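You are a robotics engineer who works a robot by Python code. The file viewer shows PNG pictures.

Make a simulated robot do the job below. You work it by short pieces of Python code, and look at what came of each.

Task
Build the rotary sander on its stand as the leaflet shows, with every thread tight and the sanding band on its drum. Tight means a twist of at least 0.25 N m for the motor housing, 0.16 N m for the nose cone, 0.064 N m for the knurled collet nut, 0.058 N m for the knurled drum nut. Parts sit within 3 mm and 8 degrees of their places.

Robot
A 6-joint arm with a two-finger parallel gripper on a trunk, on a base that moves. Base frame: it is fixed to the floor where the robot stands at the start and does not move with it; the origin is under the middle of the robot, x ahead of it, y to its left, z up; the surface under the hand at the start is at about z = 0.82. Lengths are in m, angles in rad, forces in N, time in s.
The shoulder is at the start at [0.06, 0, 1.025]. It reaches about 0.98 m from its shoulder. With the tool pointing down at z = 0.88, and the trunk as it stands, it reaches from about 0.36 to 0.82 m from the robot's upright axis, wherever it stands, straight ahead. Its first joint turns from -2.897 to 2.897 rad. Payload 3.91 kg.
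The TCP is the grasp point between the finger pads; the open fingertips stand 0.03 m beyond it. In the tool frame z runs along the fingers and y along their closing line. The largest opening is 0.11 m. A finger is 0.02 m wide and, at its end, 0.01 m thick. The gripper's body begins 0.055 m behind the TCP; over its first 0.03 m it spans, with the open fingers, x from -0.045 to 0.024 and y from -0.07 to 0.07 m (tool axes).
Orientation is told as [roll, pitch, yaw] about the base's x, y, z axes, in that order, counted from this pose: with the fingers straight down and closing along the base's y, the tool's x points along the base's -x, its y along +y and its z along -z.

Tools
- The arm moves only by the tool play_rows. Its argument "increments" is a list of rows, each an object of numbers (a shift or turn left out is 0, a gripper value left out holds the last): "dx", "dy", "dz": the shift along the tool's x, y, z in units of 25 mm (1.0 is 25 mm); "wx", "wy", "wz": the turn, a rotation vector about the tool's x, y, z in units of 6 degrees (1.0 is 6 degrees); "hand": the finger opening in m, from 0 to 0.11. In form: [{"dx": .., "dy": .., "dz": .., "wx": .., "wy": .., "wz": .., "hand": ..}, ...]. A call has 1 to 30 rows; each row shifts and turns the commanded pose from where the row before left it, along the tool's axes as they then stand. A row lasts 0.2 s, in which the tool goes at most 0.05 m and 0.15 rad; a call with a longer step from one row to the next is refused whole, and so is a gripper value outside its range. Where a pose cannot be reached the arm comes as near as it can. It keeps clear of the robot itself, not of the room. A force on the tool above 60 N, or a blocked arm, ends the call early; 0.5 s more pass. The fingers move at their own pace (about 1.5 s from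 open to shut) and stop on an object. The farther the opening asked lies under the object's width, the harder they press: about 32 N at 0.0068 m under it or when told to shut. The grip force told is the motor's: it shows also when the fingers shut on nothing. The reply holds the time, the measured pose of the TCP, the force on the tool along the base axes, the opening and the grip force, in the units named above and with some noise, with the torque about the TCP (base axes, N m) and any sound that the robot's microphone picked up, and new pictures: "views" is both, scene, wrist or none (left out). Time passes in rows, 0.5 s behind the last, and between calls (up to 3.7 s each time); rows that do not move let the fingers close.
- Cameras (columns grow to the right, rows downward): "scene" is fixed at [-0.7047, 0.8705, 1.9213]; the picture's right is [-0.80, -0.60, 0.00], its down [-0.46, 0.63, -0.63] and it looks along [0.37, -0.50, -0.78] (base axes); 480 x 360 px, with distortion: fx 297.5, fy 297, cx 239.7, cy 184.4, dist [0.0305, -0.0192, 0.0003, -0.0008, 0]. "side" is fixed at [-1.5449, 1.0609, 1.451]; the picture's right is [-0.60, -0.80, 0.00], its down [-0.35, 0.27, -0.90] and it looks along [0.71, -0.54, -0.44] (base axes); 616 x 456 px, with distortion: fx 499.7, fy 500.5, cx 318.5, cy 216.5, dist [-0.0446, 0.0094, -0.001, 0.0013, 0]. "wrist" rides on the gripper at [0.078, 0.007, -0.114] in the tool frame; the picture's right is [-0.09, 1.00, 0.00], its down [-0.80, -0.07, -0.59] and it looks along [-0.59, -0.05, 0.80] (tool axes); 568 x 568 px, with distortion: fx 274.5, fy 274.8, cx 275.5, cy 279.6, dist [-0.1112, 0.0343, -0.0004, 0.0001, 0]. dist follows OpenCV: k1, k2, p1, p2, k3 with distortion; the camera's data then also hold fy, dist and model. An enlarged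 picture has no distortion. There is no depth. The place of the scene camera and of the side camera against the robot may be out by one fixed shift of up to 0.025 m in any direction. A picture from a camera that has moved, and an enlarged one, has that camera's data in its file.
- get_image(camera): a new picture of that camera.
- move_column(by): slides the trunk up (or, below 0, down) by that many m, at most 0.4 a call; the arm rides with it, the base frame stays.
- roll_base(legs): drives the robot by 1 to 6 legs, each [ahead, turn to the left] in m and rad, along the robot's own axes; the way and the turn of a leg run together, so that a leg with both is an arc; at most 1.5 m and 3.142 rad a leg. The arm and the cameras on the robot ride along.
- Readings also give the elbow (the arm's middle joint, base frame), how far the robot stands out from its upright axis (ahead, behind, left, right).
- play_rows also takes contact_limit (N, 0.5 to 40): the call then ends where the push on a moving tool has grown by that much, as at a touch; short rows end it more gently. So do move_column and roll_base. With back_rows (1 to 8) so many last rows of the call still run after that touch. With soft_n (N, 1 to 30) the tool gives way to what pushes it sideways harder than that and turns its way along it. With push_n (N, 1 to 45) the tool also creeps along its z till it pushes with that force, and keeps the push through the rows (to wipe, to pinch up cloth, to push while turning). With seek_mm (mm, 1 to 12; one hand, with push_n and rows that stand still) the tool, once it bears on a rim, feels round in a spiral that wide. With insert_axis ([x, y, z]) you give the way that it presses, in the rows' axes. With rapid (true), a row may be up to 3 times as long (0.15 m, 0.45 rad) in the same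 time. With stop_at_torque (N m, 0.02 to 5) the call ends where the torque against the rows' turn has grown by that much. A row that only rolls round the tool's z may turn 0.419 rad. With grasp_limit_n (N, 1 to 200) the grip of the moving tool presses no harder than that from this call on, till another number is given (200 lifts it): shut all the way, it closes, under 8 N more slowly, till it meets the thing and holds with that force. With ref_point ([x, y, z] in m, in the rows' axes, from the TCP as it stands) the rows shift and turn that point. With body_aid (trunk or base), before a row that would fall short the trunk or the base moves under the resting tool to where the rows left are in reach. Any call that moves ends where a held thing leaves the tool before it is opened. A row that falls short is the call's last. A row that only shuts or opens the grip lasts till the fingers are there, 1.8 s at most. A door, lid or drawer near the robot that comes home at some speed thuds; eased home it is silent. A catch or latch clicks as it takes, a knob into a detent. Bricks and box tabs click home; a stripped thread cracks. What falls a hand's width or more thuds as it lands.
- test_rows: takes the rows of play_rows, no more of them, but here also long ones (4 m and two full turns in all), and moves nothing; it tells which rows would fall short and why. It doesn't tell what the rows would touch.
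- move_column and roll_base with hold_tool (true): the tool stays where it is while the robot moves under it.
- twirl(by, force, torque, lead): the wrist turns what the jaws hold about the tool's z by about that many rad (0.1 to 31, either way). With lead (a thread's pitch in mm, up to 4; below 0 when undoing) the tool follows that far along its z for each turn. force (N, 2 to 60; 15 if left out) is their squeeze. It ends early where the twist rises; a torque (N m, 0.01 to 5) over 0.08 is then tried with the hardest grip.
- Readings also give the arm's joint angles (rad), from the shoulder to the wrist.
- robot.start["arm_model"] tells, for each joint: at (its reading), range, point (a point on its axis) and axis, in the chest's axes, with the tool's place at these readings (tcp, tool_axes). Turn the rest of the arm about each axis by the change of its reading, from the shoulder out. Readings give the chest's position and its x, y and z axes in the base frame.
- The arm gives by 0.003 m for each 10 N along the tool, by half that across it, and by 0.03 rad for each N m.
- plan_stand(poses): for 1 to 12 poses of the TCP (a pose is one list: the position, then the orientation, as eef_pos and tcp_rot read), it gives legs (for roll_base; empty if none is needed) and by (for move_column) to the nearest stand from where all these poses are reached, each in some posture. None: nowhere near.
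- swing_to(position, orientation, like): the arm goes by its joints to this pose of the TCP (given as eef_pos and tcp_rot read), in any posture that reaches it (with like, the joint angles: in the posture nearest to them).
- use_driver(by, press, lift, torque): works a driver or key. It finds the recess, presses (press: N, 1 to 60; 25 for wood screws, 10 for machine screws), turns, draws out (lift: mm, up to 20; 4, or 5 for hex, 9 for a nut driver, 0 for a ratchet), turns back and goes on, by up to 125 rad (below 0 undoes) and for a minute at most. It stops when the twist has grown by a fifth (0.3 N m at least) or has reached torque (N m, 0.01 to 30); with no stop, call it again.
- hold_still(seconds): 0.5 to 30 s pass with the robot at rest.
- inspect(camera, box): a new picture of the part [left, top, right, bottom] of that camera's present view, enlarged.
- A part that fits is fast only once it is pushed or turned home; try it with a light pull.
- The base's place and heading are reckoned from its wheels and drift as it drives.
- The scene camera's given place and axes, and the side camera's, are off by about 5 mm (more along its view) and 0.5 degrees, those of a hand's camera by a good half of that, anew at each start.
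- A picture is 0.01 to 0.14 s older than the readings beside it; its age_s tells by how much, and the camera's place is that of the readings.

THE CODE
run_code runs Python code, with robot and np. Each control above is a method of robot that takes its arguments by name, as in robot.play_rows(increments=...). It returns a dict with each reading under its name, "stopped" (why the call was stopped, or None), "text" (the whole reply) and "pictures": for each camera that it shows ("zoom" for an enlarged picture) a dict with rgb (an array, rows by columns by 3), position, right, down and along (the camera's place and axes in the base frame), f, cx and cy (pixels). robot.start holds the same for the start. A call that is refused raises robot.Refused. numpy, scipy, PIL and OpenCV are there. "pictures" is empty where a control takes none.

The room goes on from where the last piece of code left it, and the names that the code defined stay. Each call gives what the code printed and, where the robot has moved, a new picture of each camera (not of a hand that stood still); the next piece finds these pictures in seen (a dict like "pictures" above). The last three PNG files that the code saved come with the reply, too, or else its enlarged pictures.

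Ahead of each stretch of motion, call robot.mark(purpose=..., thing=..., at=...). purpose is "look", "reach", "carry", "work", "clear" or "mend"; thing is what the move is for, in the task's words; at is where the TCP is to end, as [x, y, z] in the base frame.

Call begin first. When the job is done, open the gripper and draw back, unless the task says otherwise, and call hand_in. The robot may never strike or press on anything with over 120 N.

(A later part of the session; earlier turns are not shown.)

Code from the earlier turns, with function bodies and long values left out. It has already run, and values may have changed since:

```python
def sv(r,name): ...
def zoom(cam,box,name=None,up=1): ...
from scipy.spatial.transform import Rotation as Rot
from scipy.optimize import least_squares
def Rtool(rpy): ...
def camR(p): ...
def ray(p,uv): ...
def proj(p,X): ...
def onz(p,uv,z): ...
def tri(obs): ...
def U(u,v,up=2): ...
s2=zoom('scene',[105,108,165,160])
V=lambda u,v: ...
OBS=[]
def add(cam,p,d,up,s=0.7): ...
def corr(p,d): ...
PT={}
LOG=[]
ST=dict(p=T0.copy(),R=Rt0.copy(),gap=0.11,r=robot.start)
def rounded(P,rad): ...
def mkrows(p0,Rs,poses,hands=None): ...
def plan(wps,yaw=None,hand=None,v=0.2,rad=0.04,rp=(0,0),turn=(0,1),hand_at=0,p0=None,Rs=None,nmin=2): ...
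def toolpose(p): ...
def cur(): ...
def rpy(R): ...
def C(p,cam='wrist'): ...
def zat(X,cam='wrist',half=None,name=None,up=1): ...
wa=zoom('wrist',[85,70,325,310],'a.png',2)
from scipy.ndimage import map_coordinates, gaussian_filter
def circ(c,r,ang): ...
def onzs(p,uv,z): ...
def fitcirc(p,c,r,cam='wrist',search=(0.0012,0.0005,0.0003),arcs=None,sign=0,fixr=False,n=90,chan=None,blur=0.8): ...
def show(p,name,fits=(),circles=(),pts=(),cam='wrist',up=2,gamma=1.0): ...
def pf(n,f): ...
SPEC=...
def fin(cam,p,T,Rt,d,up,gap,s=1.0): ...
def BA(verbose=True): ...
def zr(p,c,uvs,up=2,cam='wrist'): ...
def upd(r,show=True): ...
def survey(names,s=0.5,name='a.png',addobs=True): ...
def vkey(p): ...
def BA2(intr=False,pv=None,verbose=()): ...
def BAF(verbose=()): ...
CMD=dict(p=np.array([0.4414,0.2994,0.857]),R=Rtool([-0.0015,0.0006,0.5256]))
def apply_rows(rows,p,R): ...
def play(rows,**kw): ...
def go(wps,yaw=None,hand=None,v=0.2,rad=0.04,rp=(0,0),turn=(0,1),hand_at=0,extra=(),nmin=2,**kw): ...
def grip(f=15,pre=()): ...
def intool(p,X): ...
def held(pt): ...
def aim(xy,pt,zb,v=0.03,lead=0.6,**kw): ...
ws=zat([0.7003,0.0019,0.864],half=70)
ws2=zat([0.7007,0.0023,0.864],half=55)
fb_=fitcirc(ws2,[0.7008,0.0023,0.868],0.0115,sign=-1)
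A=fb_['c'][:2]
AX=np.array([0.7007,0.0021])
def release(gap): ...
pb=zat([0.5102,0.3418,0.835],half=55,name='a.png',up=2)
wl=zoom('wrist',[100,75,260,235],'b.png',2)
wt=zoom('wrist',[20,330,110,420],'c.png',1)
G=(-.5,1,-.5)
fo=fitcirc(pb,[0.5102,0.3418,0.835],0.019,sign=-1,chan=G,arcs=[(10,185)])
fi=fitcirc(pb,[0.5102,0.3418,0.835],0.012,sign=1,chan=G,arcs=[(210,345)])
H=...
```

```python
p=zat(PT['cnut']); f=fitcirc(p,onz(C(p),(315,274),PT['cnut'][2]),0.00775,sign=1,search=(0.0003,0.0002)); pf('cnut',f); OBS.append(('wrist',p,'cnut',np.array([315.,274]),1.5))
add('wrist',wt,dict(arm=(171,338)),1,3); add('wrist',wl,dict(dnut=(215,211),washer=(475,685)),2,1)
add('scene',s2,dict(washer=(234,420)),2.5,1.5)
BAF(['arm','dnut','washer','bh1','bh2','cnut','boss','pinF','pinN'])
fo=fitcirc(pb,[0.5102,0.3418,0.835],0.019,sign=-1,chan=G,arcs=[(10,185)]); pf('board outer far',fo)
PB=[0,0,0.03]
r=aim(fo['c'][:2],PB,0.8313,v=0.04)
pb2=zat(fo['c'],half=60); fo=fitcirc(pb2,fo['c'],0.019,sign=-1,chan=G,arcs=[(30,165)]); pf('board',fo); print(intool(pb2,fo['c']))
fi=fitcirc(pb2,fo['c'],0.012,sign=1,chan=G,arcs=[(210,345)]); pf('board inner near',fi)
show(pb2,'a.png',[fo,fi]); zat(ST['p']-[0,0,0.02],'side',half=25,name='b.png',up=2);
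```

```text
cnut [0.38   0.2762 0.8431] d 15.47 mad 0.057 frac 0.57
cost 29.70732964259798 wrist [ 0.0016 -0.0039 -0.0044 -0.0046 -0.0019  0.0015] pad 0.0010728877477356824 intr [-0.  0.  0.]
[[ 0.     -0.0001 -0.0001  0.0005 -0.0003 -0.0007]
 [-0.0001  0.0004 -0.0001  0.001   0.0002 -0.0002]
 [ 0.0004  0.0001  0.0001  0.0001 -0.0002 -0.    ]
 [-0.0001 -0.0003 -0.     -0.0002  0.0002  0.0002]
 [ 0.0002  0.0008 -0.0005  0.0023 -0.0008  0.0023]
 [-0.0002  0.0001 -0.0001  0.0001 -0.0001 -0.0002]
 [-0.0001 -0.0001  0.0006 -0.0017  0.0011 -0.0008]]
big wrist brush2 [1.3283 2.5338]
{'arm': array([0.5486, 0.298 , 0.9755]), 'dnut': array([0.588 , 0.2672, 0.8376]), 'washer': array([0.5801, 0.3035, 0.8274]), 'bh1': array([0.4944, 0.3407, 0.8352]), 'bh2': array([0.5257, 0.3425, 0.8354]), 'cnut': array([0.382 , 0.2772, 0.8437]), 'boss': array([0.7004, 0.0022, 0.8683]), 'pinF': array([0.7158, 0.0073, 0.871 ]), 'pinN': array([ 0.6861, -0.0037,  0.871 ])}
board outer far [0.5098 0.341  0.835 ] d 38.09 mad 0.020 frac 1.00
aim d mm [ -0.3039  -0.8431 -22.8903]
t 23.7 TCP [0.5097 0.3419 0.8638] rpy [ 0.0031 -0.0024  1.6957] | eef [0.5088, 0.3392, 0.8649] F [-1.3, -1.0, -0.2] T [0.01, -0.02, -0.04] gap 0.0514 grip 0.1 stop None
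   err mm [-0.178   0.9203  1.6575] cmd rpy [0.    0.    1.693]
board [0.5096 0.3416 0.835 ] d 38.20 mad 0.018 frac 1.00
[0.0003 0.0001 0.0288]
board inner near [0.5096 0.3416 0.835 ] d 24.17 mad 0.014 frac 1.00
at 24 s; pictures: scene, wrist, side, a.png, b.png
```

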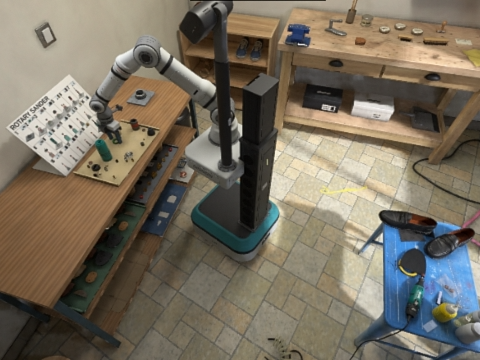

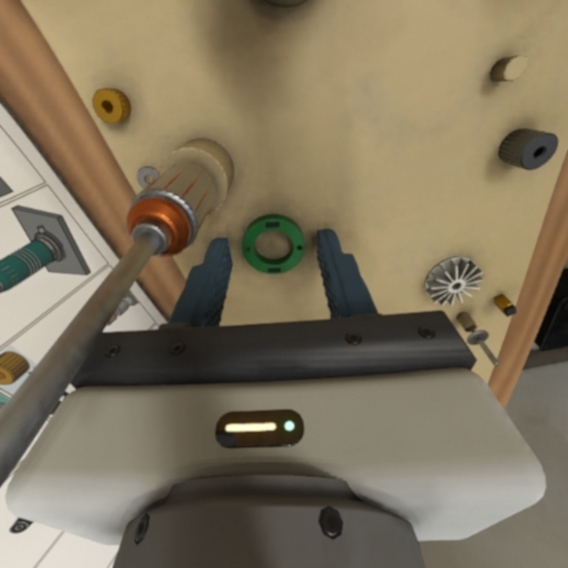

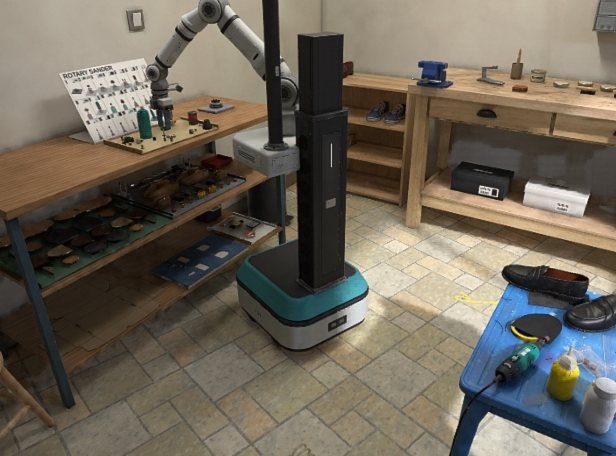

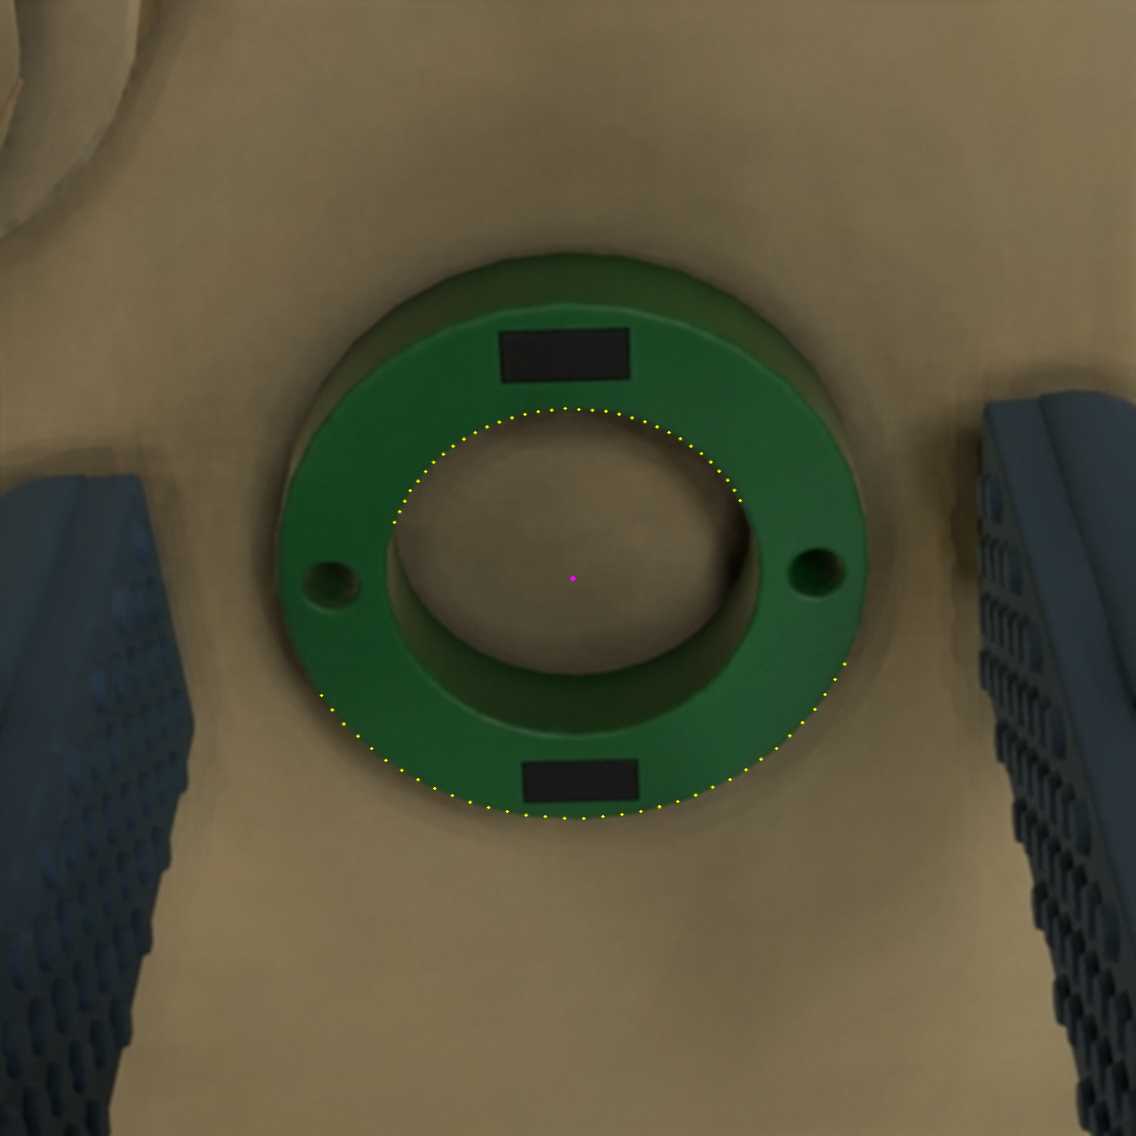

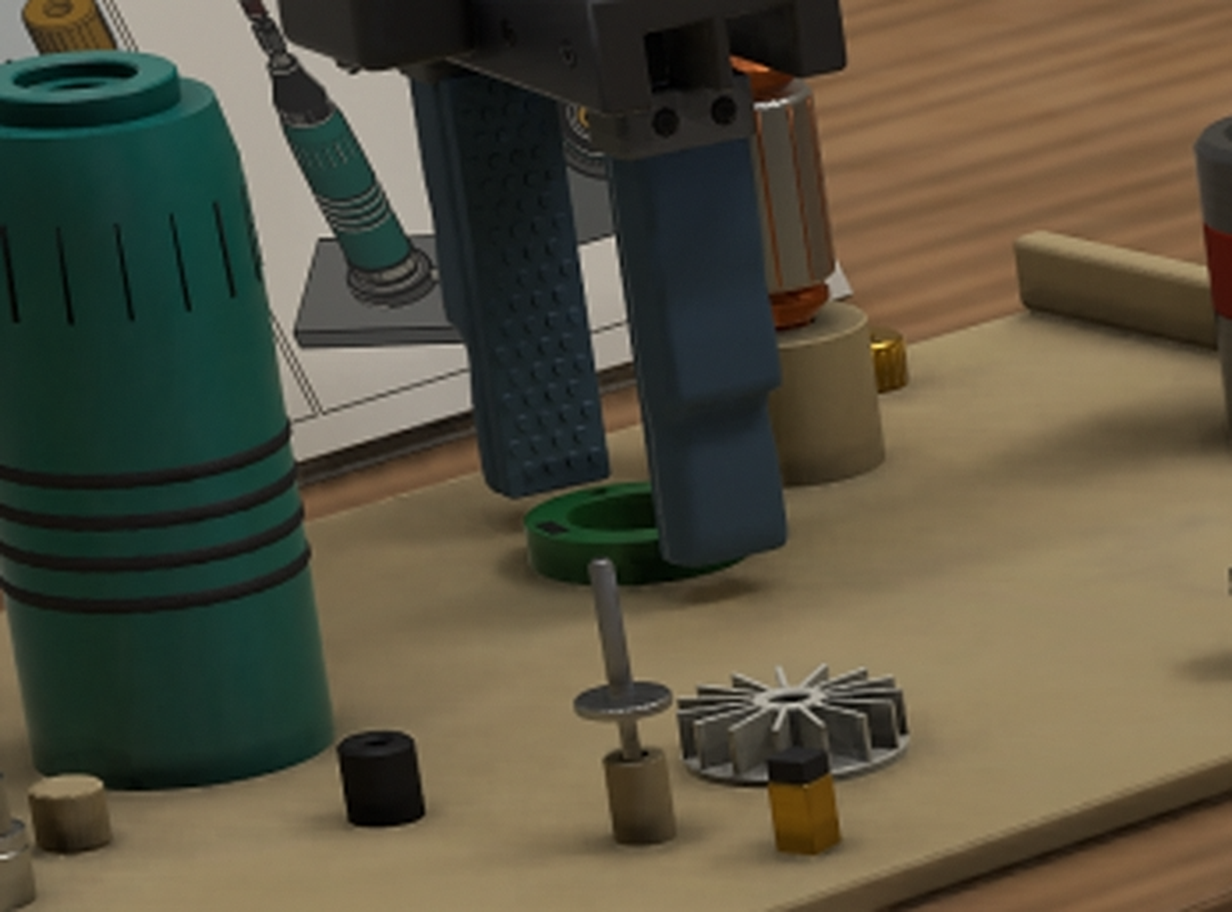

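```python
r=grip(15,pre=[dict(dz=0.046),dict(dz=0.046)])
def fitboard(p,c,yaw):
    y=np.degrees(yaw)
    fo=fitcirc(p,c,0.019,sign=-1,chan=G,arcs=[(y-60,y+60)]); fi=fitcirc(p,c,0.012,sign=1,chan=G,arcs=[(y+115,y+245)]); pf('outer',fo); pf('inner',fi); return fo,fi
pb3=zat(fo['c'],half=60); fo,fi=fitboard(pb3,fo['c'],1.693)
u=np.array([np.cos(0.059),np.sin(0.059),0])*0.01575
H=[fitcirc(pb3,fo['c']+s*u,0.00175,sign=1,chan=(0,1,0),search=(0.0005,0.0002)) for s in(1,-1)]
for h in H: pf('hole',h); print(intool(pb3,h['c']))
print(np.linalg.norm(H[0]['c']-H[1]['c']),intool(pb3,fo['c']))
show(pb3,'a.png',[fo,fi]+H);
```

```text
t 25.9 TCP [0.5098 0.339  0.861 ] rpy [-0.0001  0.0035  1.6957] | eef [0.5086, 0.3382, 0.8622] F [0.5, -0.4, 2.0] T [0.0, 0.01, 0.02] gap 0.0376 grip 13.0 stop None
   err mm [-0.129  -1.9083  1.2147] cmd rpy [0.    0.    1.693]
outer [0.5097 0.3399 0.835 ] d 38.19 mad 0.018 frac 1.00
inner [0.5096 0.34   0.835 ] d 24.20 mad 0.013 frac 1.00
hole [0.5253 0.3411 0.835 ] d 3.57 mad 0.026 frac 0.97
[-0.0002 -0.0156  0.026 ]
hole [0.4939 0.339  0.835 ] d 3.64 mad 0.021 frac 0.82
[-0.002   0.0157  0.026 ]
0.03143648408197532 [-0.0009 -0.      0.026 ]
at 26 s; pictures: scene, wrist, side, a.png
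```

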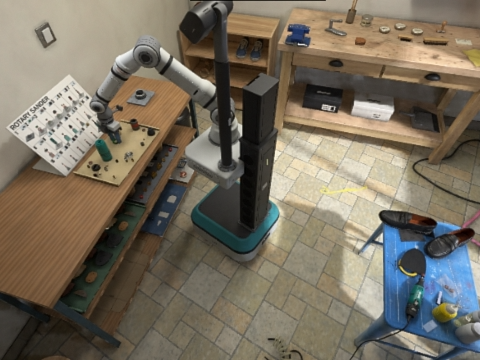

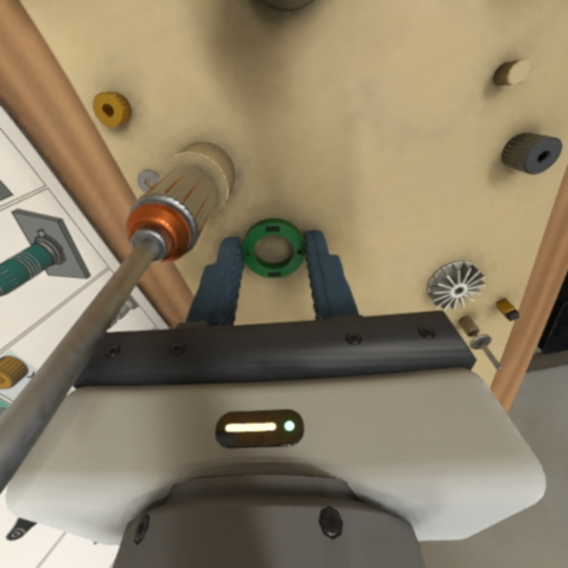

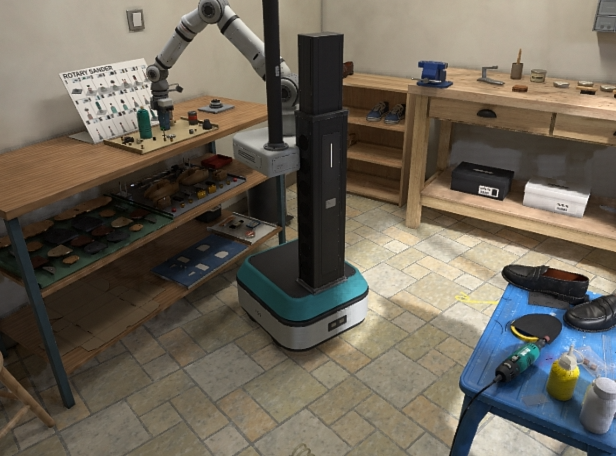

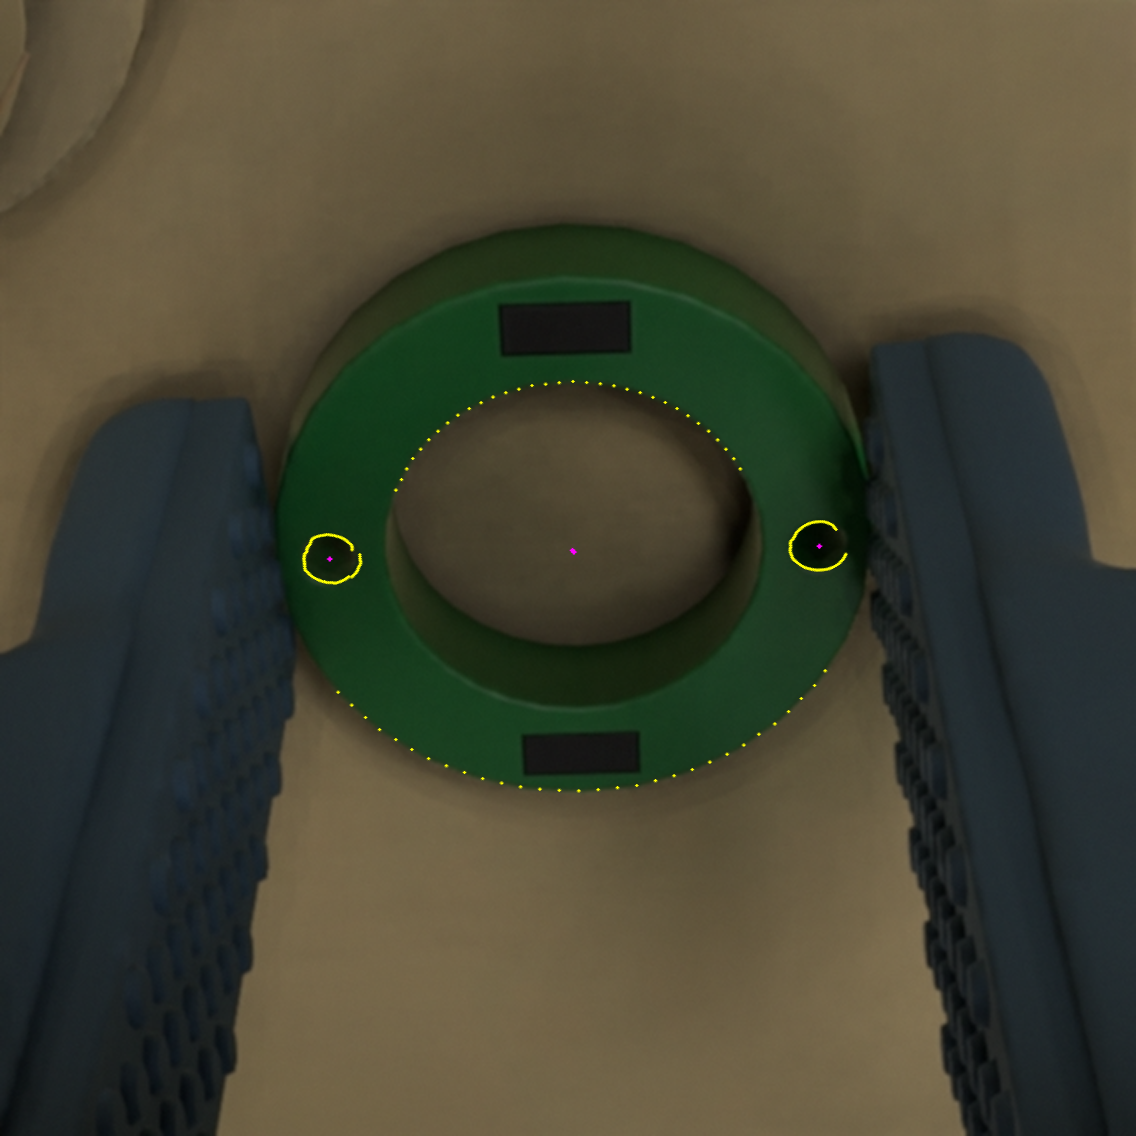

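```python
survey(['fan'],name=None,addobs=False)
p=zat(PT['dnut']); f=fitcirc(p,PT['dnut'],0.0072,sign=-1,chan=(1,0,-1),search=(0.002,0.0006,0.0003)); pf('dnut now',f)
f2=fitcirc(wl,PT['dnut'],0.0072,sign=-1,chan=(1,0,-1),search=(0.002,0.0006,0.0003)); pf('dnut A',f2)
for l in LOG[-4:]: print(l['eef_pos'],l['tcp_rot'],l['joint angles'])
AM=robot.start['arm_model']
def fk(q,chest):
    p=np.array(AM['tcp']); R=np.array(AM['tool_axes']).T
    for j in range(6,-1,-1):
        a=np.array(AM['axis'][j])
        if not a.any(): continue
        Q=Rot.from_rotvec(a/np.linalg.norm(a)*(q[j]-AM['at'][j])).as_matrix(); o=np.array(AM['point'][j]); p=o+Q@(p-o); R=Q@R
    return p+chest,R
for l in LOG[4:]:
    p,R=fk(l['joint angles'],np.array(l['chest position'])); print(l['eef_pos'],1000*(p-l['eef_pos']),rpy(R)-l['tcp_rot'])
```

```text
fan [0.3818 0.3639 0.8365] d 6.37 mad 0.015 frac 0.38
    off mm [-1.086 -1.73 ]
dnut now [0.5874 0.2651 0.8376] d 13.38 mad 0.034 frac 0.77
dnut A [0.588  0.2662 0.8376] d 13.36 mad 0.036 frac 0.79
[0.6997, 0.0007, 0.8792] [-0.004, 0.0, -0.434] [-0.002, 0.82, 0.0, 1.379, -0.003, 0.944, 0.438]
[0.5097, 0.3396, 0.8849] [0.005, -0.002, 1.695] [-0.646, 0.649, 0.0, 1.691, 0.005, 0.805, -1.052]
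[0.5088, 0.3392, 0.8649] [0.005, -0.002, 1.695] [-0.646, 0.682, 0.0, 1.7, 0.007, 0.763, -1.054]
[0.5086, 0.3382, 0.8622] [0.001, 0.003, 1.697] [-0.646, 0.686, 0.0, 1.702, -0.005, 0.757, -1.045]
[0.4373, 0.2967, 0.9221] [ 0.0402 -1.5844  1.1051] [-0.0011 -0.0001 -0.0007]
[0.4412, 0.2976, 0.8673] [ 0.1128 -0.1911 -1.5663] [ 0.      0.0008 -0.0004]
[0.4405, 0.298, 0.8574] [-0.2554 -1.4192  0.2252] [-0.0017 -0.0002  0.0017]
[0.4407, 0.298, 0.8588] [-0.4238 -0.6976  0.0325] [ 0.0017 -0.0019 -0.0025]
[0.7003, -0.0005, 0.9162] [ 1.1753 -0.2205  1.4207] [ 0.0024  0.0001 -0.0009]
[0.6983, -0.0001, 0.897] [0.634  0.5655 0.1369] [0.0007 0.0018 0.0011]
[0.6999, 0.0005, 0.8792] [-0.3732 -0.0926  0.7591] [ 0.0006  0.0023 -0.0002]
[0.6997, 0.0007, 0.8792] [-0.0003 -0.392  -1.2598] [ 0.0012  0.0002 -0.0002]
[0.5097, 0.3396, 0.8849] [-0.2135 -0.3162  0.2719] [-0.0003  0.0006 -0.0005]
[0.5088, 0.3392, 0.8649] [ 0.2849  0.0979 -0.9189] [ 0.0004 -0.0005 -0.0001]
[0.5086, 0.3382, 0.8622] [ 1.1536 -0.547  -0.9375] [ 0.0002  0.0017 -0.0024]
at 26 s; pictures: 108_zoom.png, 109_zoom.png
```

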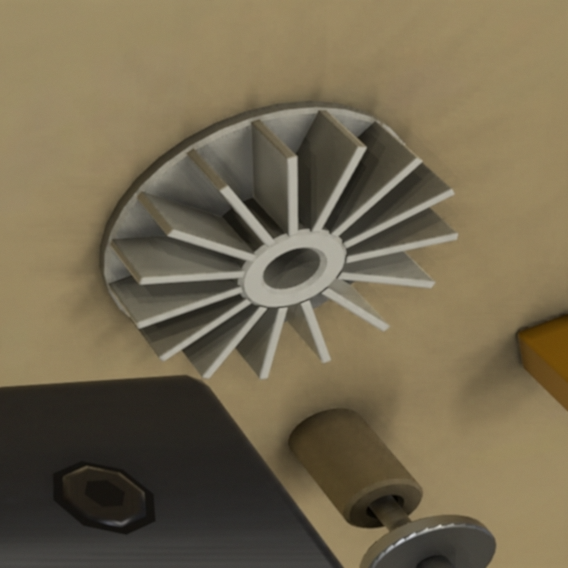

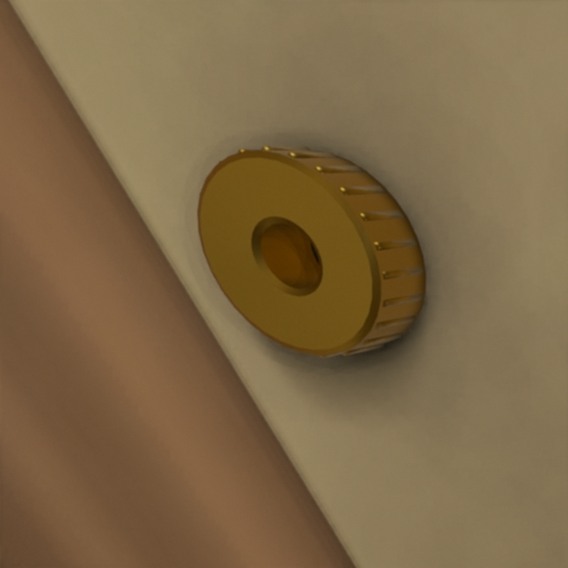

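```python
robot.mark(purpose='carry',thing='green circuit board',at=[0.7007,0.0021,0.894])
r=go([[0.5098,0.341,1.03],[0.60,0.19,1.03],[0.7004,0.0014,0.97],[0.7004,0.0014,0.932]],yaw=1.981,v=0.25,turn=(0.35,0.9))
ps=zat([*AX,0.88],half=60,name='a.png',up=2)
show(ps,'a.png',gamma=0.6)
zat([*AX,0.88],'side',half=25,name='b.png',up=2);
```

```text
t 29.6 TCP [0.7006 0.0002 0.9352] rpy [ 0.0003 -0.0014  1.9833] | eef [0.7007, -0.001, 0.9355] F [0.0, -0.3, 0.2] T [-0.06, 0.03, 0.0] gap 0.0374 grip 15.9 stop None
   err mm [ 0.2343 -1.1541  3.2065] cmd rpy [0.    0.    1.981]
at 30 s; pictures: scene, wrist, side, a.png, b.png
```

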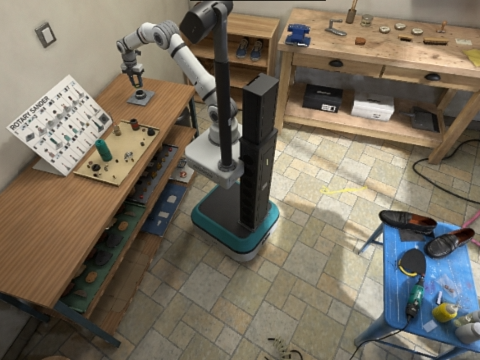

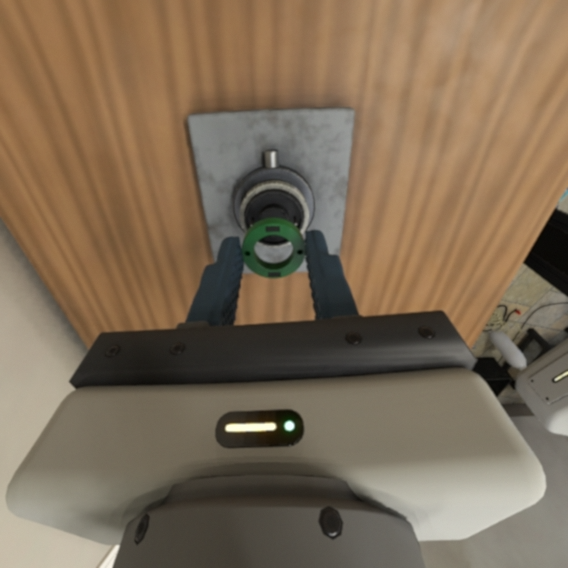

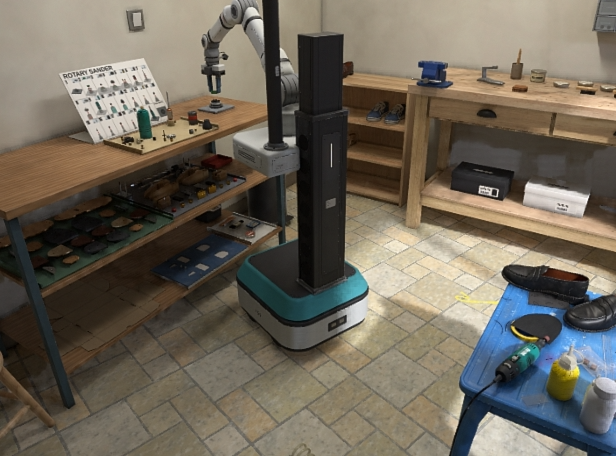

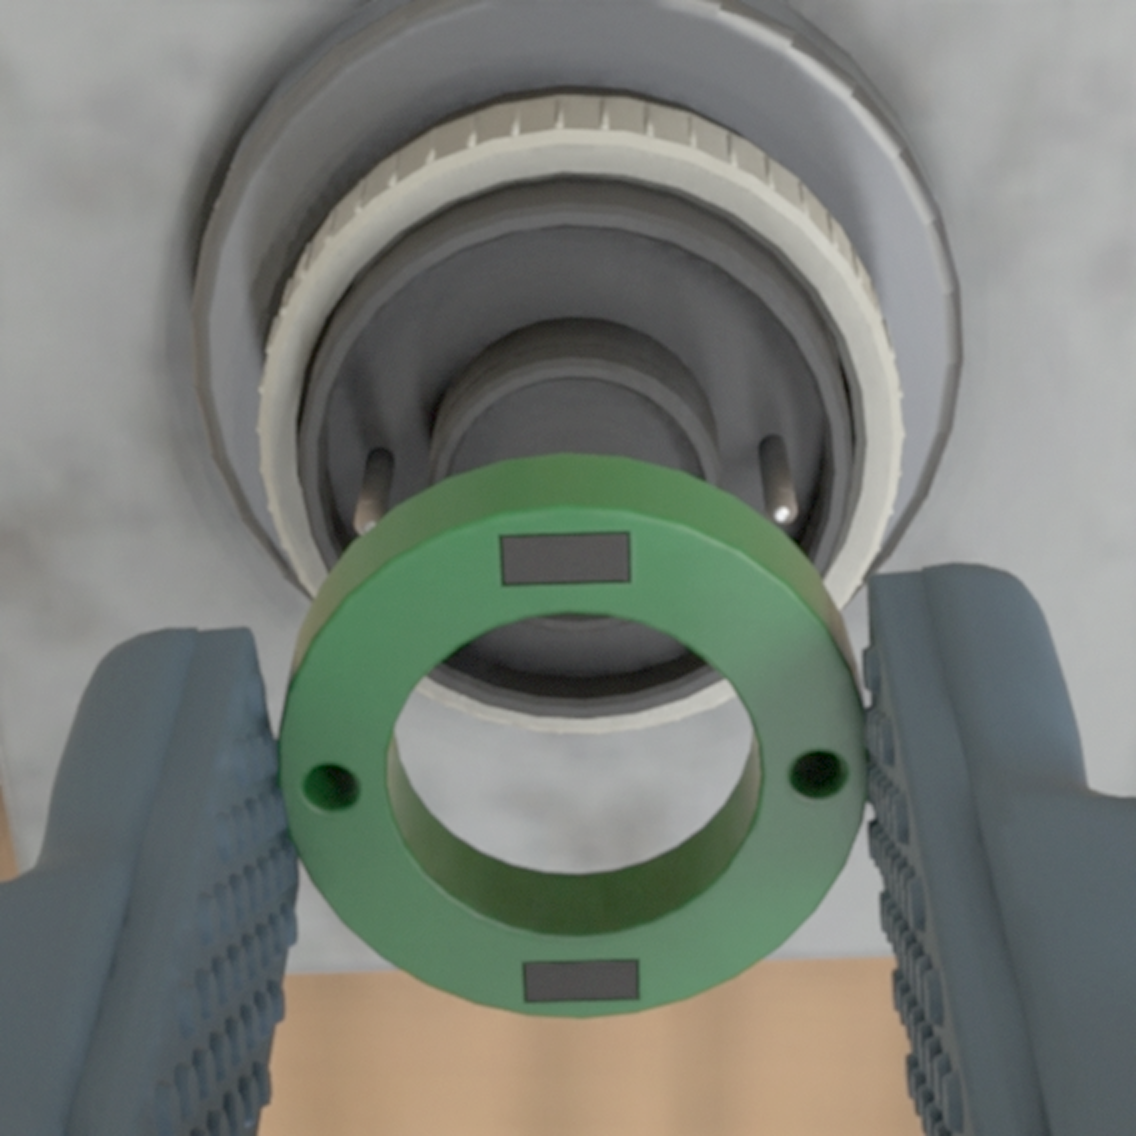

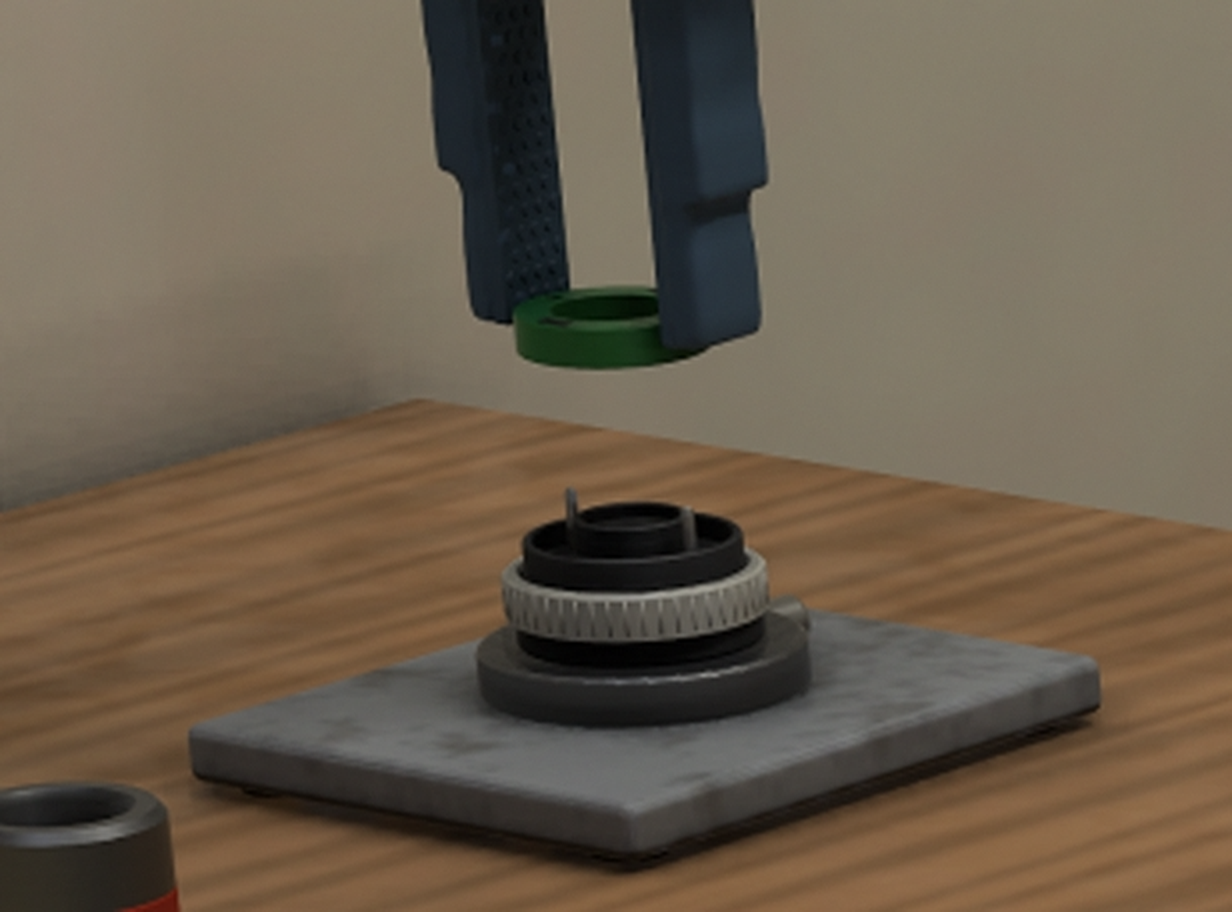

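```python
def arc(a,b,p):
    y=np.degrees(rpy(toolpose(p)[1])[2]); return (y+a,y+b)   # 0 = far side from the camera, 180 = near side
def near(p,w): return [arc(180-w,180+w,p)]
def far(p,w): return [arc(-w,w,p)]
f1=fitcirc(ws2,[0.7008,0.0018,0.8637],0.0198,sign=1,search=(0.0006,0.0003)); pf('rim inner (close view)',f1)
f1=fitcirc(ws2,[0.7008,0.0018,0.868],0.0100,sign=1,search=(0.0006,0.0003)); pf('boss inner (close view)',f1)
f2=fitcirc(ps,[*AX,0.8637],0.0198,sign=1,arcs=near(ps,105)+far(ps,30)); pf('rim inner',f2)
f3=fitcirc(ps,[*f2['c'][:2],0.868],0.01,sign=1,arcs=near(ps,75),search=(0.0006,0.0003)); pf('boss inner',f3)
f4=fitcirc(ps,[*f2['c'][:2],0.8564],0.0262,sign=-1,arcs=near(ps,100)+far(ps,30)); pf('dial top',f4)
pN,pF=onz(C(ps),U(783,516),0.872),onz(C(ps),U(365,529),0.872); print(pN,pF,(pN+pF)/2,np.linalg.norm(pF-pN),np.degrees(np.arctan2(*(pF-pN)[1::-1])))
fo,fi=fitboard(ps,held([-0.0009,0,0.026]),1.983)
u=np.array([np.cos(0.354),np.sin(0.354),0])*0.01575
H=[fitcirc(ps,fi['c']+s*u,0.00175,sign=1,chan=(0,1,0),search=(0.0005,0.0002)) for s in(1,-1)]
print([intool(ps,h['c']) for h in H],intool(ps,fi['c']),np.degrees(np.arctan2(*(H[0]['c']-H[1]['c'])[1::-1])))
show(ps,'a.png',[f2,f3,f4,fo,fi]+H,gamma=0.6);
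```

```text
rim inner (close view) [0.7008 0.0019 0.8637] d 40.02 mad 0.061 frac 0.97
boss inner (close view) [0.7006 0.0019 0.868 ] d 19.72 mad 0.053 frac 0.98
rim inner [0.7    0.0018 0.8637] d 41.86 mad 0.044 frac 0.65
boss inner [0.6998 0.0011 0.868 ] d 19.66 mad 0.071 frac 0.55
dial top [0.6997 0.0022 0.8564] d 52.28 mad 0.035 frac 0.91
[ 0.6855 -0.0046  0.872 ] [0.7154 0.0066 0.872 ] [0.7005 0.001  0.872 ] 0.03188429497551751 20.39966983632417
outer [0.7002 0.0013 0.9092] d 37.94 mad 0.020 frac 1.00
inner [0.7001 0.0014 0.9092] d 24.39 mad 0.026 frac 1.00
[array([-0.0002, -0.0157,  0.026 ]), array([-0.0021,  0.0158,  0.026 ])] [-0.0012  0.      0.026 ] 20.231909762406698
at 30 s; pictures: a.png
```

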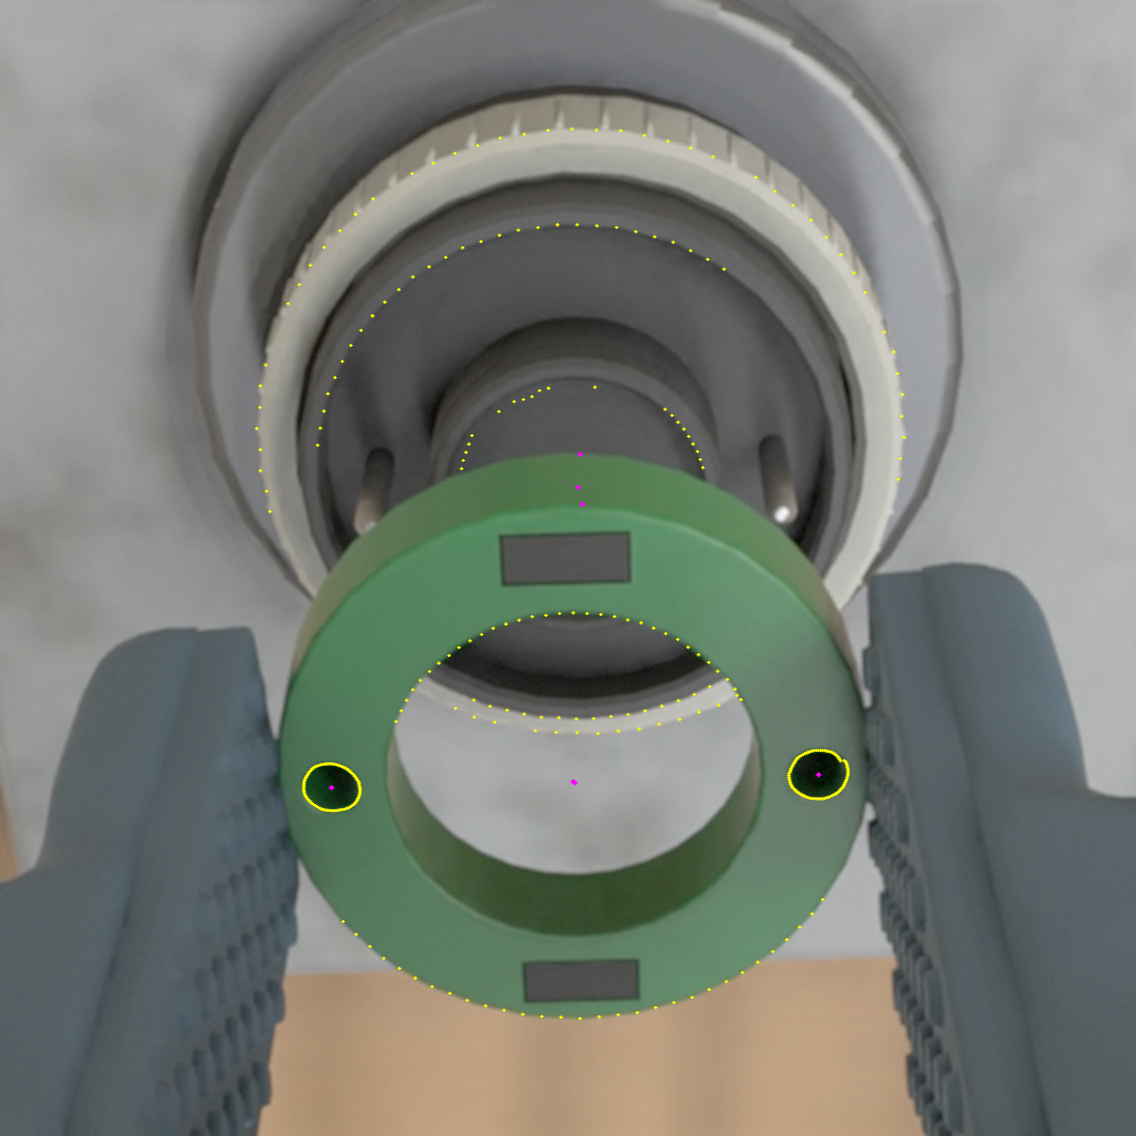

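```python
def edges(p,c,r,arcs,sign,chan,s,cam='wrist',n=120,blur=0.8):
    q=C(p,cam); key=(blur,)
    if p.get('_b')!=key: p['_im']=np.stack([gaussian_filter(p['rgb'][...,k].astype(float),blur) for k in range(3)],-1); p['_b']=key
    im=p['_im']
    if chan is not None: im=(im@np.array(chan,float))[...,None]
    elif sign: im=im.mean(-1,keepdims=True)
    ang=np.linspace(0,2*np.pi,n,endpoint=False) if arcs is None else np.concatenate([np.radians(np.arange(a,b,360/n)) for a,b in arcs])
    dr=np.linspace(-s,s,41); uv=np.stack([proj(q,circ(c,r+d,ang)) for d in dr],1)
    val=np.stack([map_coordinates(im[...,k],[uv[...,1],uv[...,0]],order=3,mode='nearest') for k in range(im.shape[-1])],-1)
    g=np.gradient(val,axis=1); g=g[...,0]*sign if sign else np.linalg.norm(g,axis=-1)
    i=np.argmax(g[:,1:-1],1)+1; k=np.arange(len(ang)); a,b,d=g[k,i-1],g[k,i],g[k,i+1]
    off=np.clip(0.5*(a-d)/np.where(abs(a-2*b+d)<1e-9,-1,a-2*b+d),-1,1); rr=r+dr[i]+off*(dr[1]-dr[0])
    ok=(b>=a)&(b>=d)&(b>0.15*np.median(b))
    return proj(q,np.c_[c[0]+rr*np.cos(ang),c[1]+rr*np.sin(ang),np.full(len(ang),c[2])][ok]),ok.mean()
def fitmodel(p,c,M,search=(0.0008,0.0004,0.00025),freez=True,freer=False,zsig=0.003):
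    """M: list of (r,dz,arcs relative to the view,sign,chan); coaxial circles. returns centre"""
    q=C(p); c=np.array(c,float); z0=c[2]; rs=np.array([m[0] for m in M])
    for s in search:
        EE=[edges(p,c+[0,0,m[1]],r,None if m[2] is None else [arc(a,b,p) for a,b in m[2]],m[3],m[4] if len(m)>4 else None,s) for m,r in zip(M,rs)]
        def f(x):
            z=x[2] if freez else z0
            return np.concatenate([np.linalg.norm(onzs(q,E[0],z+m[1])[:,:2]-x[:2],axis=1)-(x[3+j] if freer else m[0]) for j,(E,m) in enumerate(zip(EE,M))]+[[(x[2]-z0)/zsig*1e-4]])
        x=least_squares(f,np.r_[c,rs],loss='cauchy',f_scale=s/6,x_scale=1e-3).x; c=x[:3].copy(); e=f(x)
        if not freez: c[2]=z0
        if freer: rs=x[3:]
    print('fit',c,'tool',intool(p,c),'mad %.3f'%(1000*np.median(abs(e))),'frac',[round(E[1],2) for E in EE],('d',2000*rs) if freer else '')
    return dict(c=c,uv=proj(q,c),E=np.vstack([E[0] for E in EE]),r=rs)
CAP=[(0.02,0,[(100,260)],1),(0.02185,0,[(-25,25)],1),(0.01155,0.0043,[(130,230)],-1)]
f=fitmodel(ws2,[0.7008,0.0018,0.8637],CAP+[(0.01155,0.0043,[(-100,100)],-1)],freez=False,freer=True,search=(0.0004,0.00025))
CAP=[(r,)+m[1:] for r,m in zip(f['r'],CAP)]
f=fitmodel(ps,[0.7000,0.0012,0.8637],CAP,search=(0.0006,0.0004,0.00025)); show(ps,'a.png',[f],gamma=0.6)
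print('held board centre',fi['c'],fo['c'])
```

```text
fit [0.7008 0.0019 0.8637] tool [-0.0001 -0.0003  0.0159] mad 0.024 frac [np.float64(0.94), np.float64(1.0), np.float64(1.0), np.float64(1.0)] ('d', array([40.1834, 43.6551, 23.1439, 22.9326]))
fit [0.7005 0.001  0.8638] tool [-0.0007 -0.0002  0.0715] mad 0.042 frac [np.float64(1.0), np.float64(1.0), np.float64(0.97)] 
held board centre [0.7001 0.0014 0.9092] [0.7002 0.0013 0.9092]
at 30 s; pictures: a.png
```

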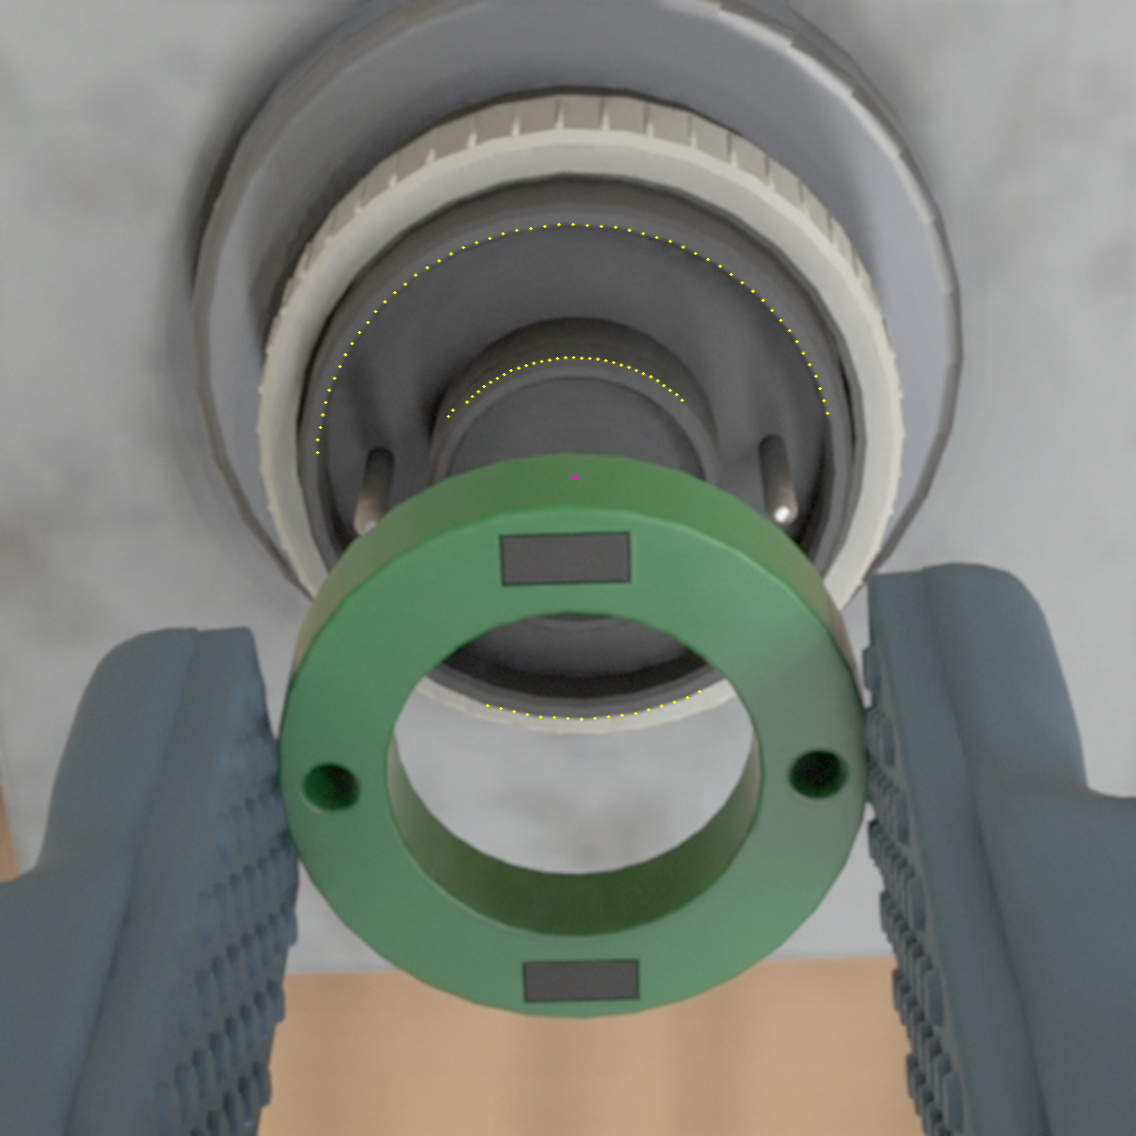

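```python
capA=f['c'].copy()
DIAL=[(0.0262,0,[(80,280)],-1)]
fd=fitmodel(ps,[0.6997,0.0022,0.8564],DIAL+[(0.0262,0,[(-25,25)],-1)],freez=False,freer=True); dial_off=fd['c']-capA; DIAL=[(fd['r'][0],)+DIAL[0][1:]]; print(dial_off)
def nudge(dxy,z,v=0.03,lead=0.4,**kw):
    """shift the aim sideways by dxy and down to commanded height z"""
    d=np.array([dxy[0],dxy[1],z-CMD['p'][2]])
    return go([CMD['p']+d*[1,1,lead],CMD['p']+d],v=v,rad=0.002,rp=rpy(CMD['R'])[:2],**kw)
PB=[-0.0011,0,0.034]
r=nudge([0.0003,0.0],0.9065)
ps2=zat([*AX,0.87],half=60)
fd=fitmodel(ps2,[0.6997,0.0022,0.8564],[(DIAL[0][0],0,[(110,250)],-1)],freez=False); print('cap by dial',fd['c']-dial_off,'board',held(PB))
show(ps2,'a.png',[fd],circles=[(fd['c']-dial_off+[0,0,0.0043],0.0115),(held(PB),0.0121)],gamma=0.6)
zat([*AX,0.87],'side',half=25,name='b.png',up=2);
```

```text
fit [0.6996 0.0021 0.8564] tool [-0.002   0.0001  0.0788] mad 0.036 frac [np.float64(0.91), np.float64(1.0)] ('d', array([52.244 , 52.2303]))
[-0.0008  0.0011 -0.0074]
t 31.2 TCP [0.7009 0.0021 0.9078] rpy [-0.0025 -0.005   1.9809] | eef [0.6999, 0.0002, 0.9083] F [0.9, 1.1, 0.1] T [-0.01, 0.01, -0.02] gap 0.0374 grip 15.7 stop None
   err mm [0.1534 0.7104 1.307 ] cmd rpy [0.    0.    1.981]
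fit [0.6995 0.0031 0.8564] tool [-0.0012  0.001   0.0514] mad 0.032 frac [np.float64(0.91)] 
cap by dial [0.7003 0.002  0.8638] board [0.7004 0.0033 0.8738]
at 31 s; pictures: scene, wrist, side, a.png, b.png
```

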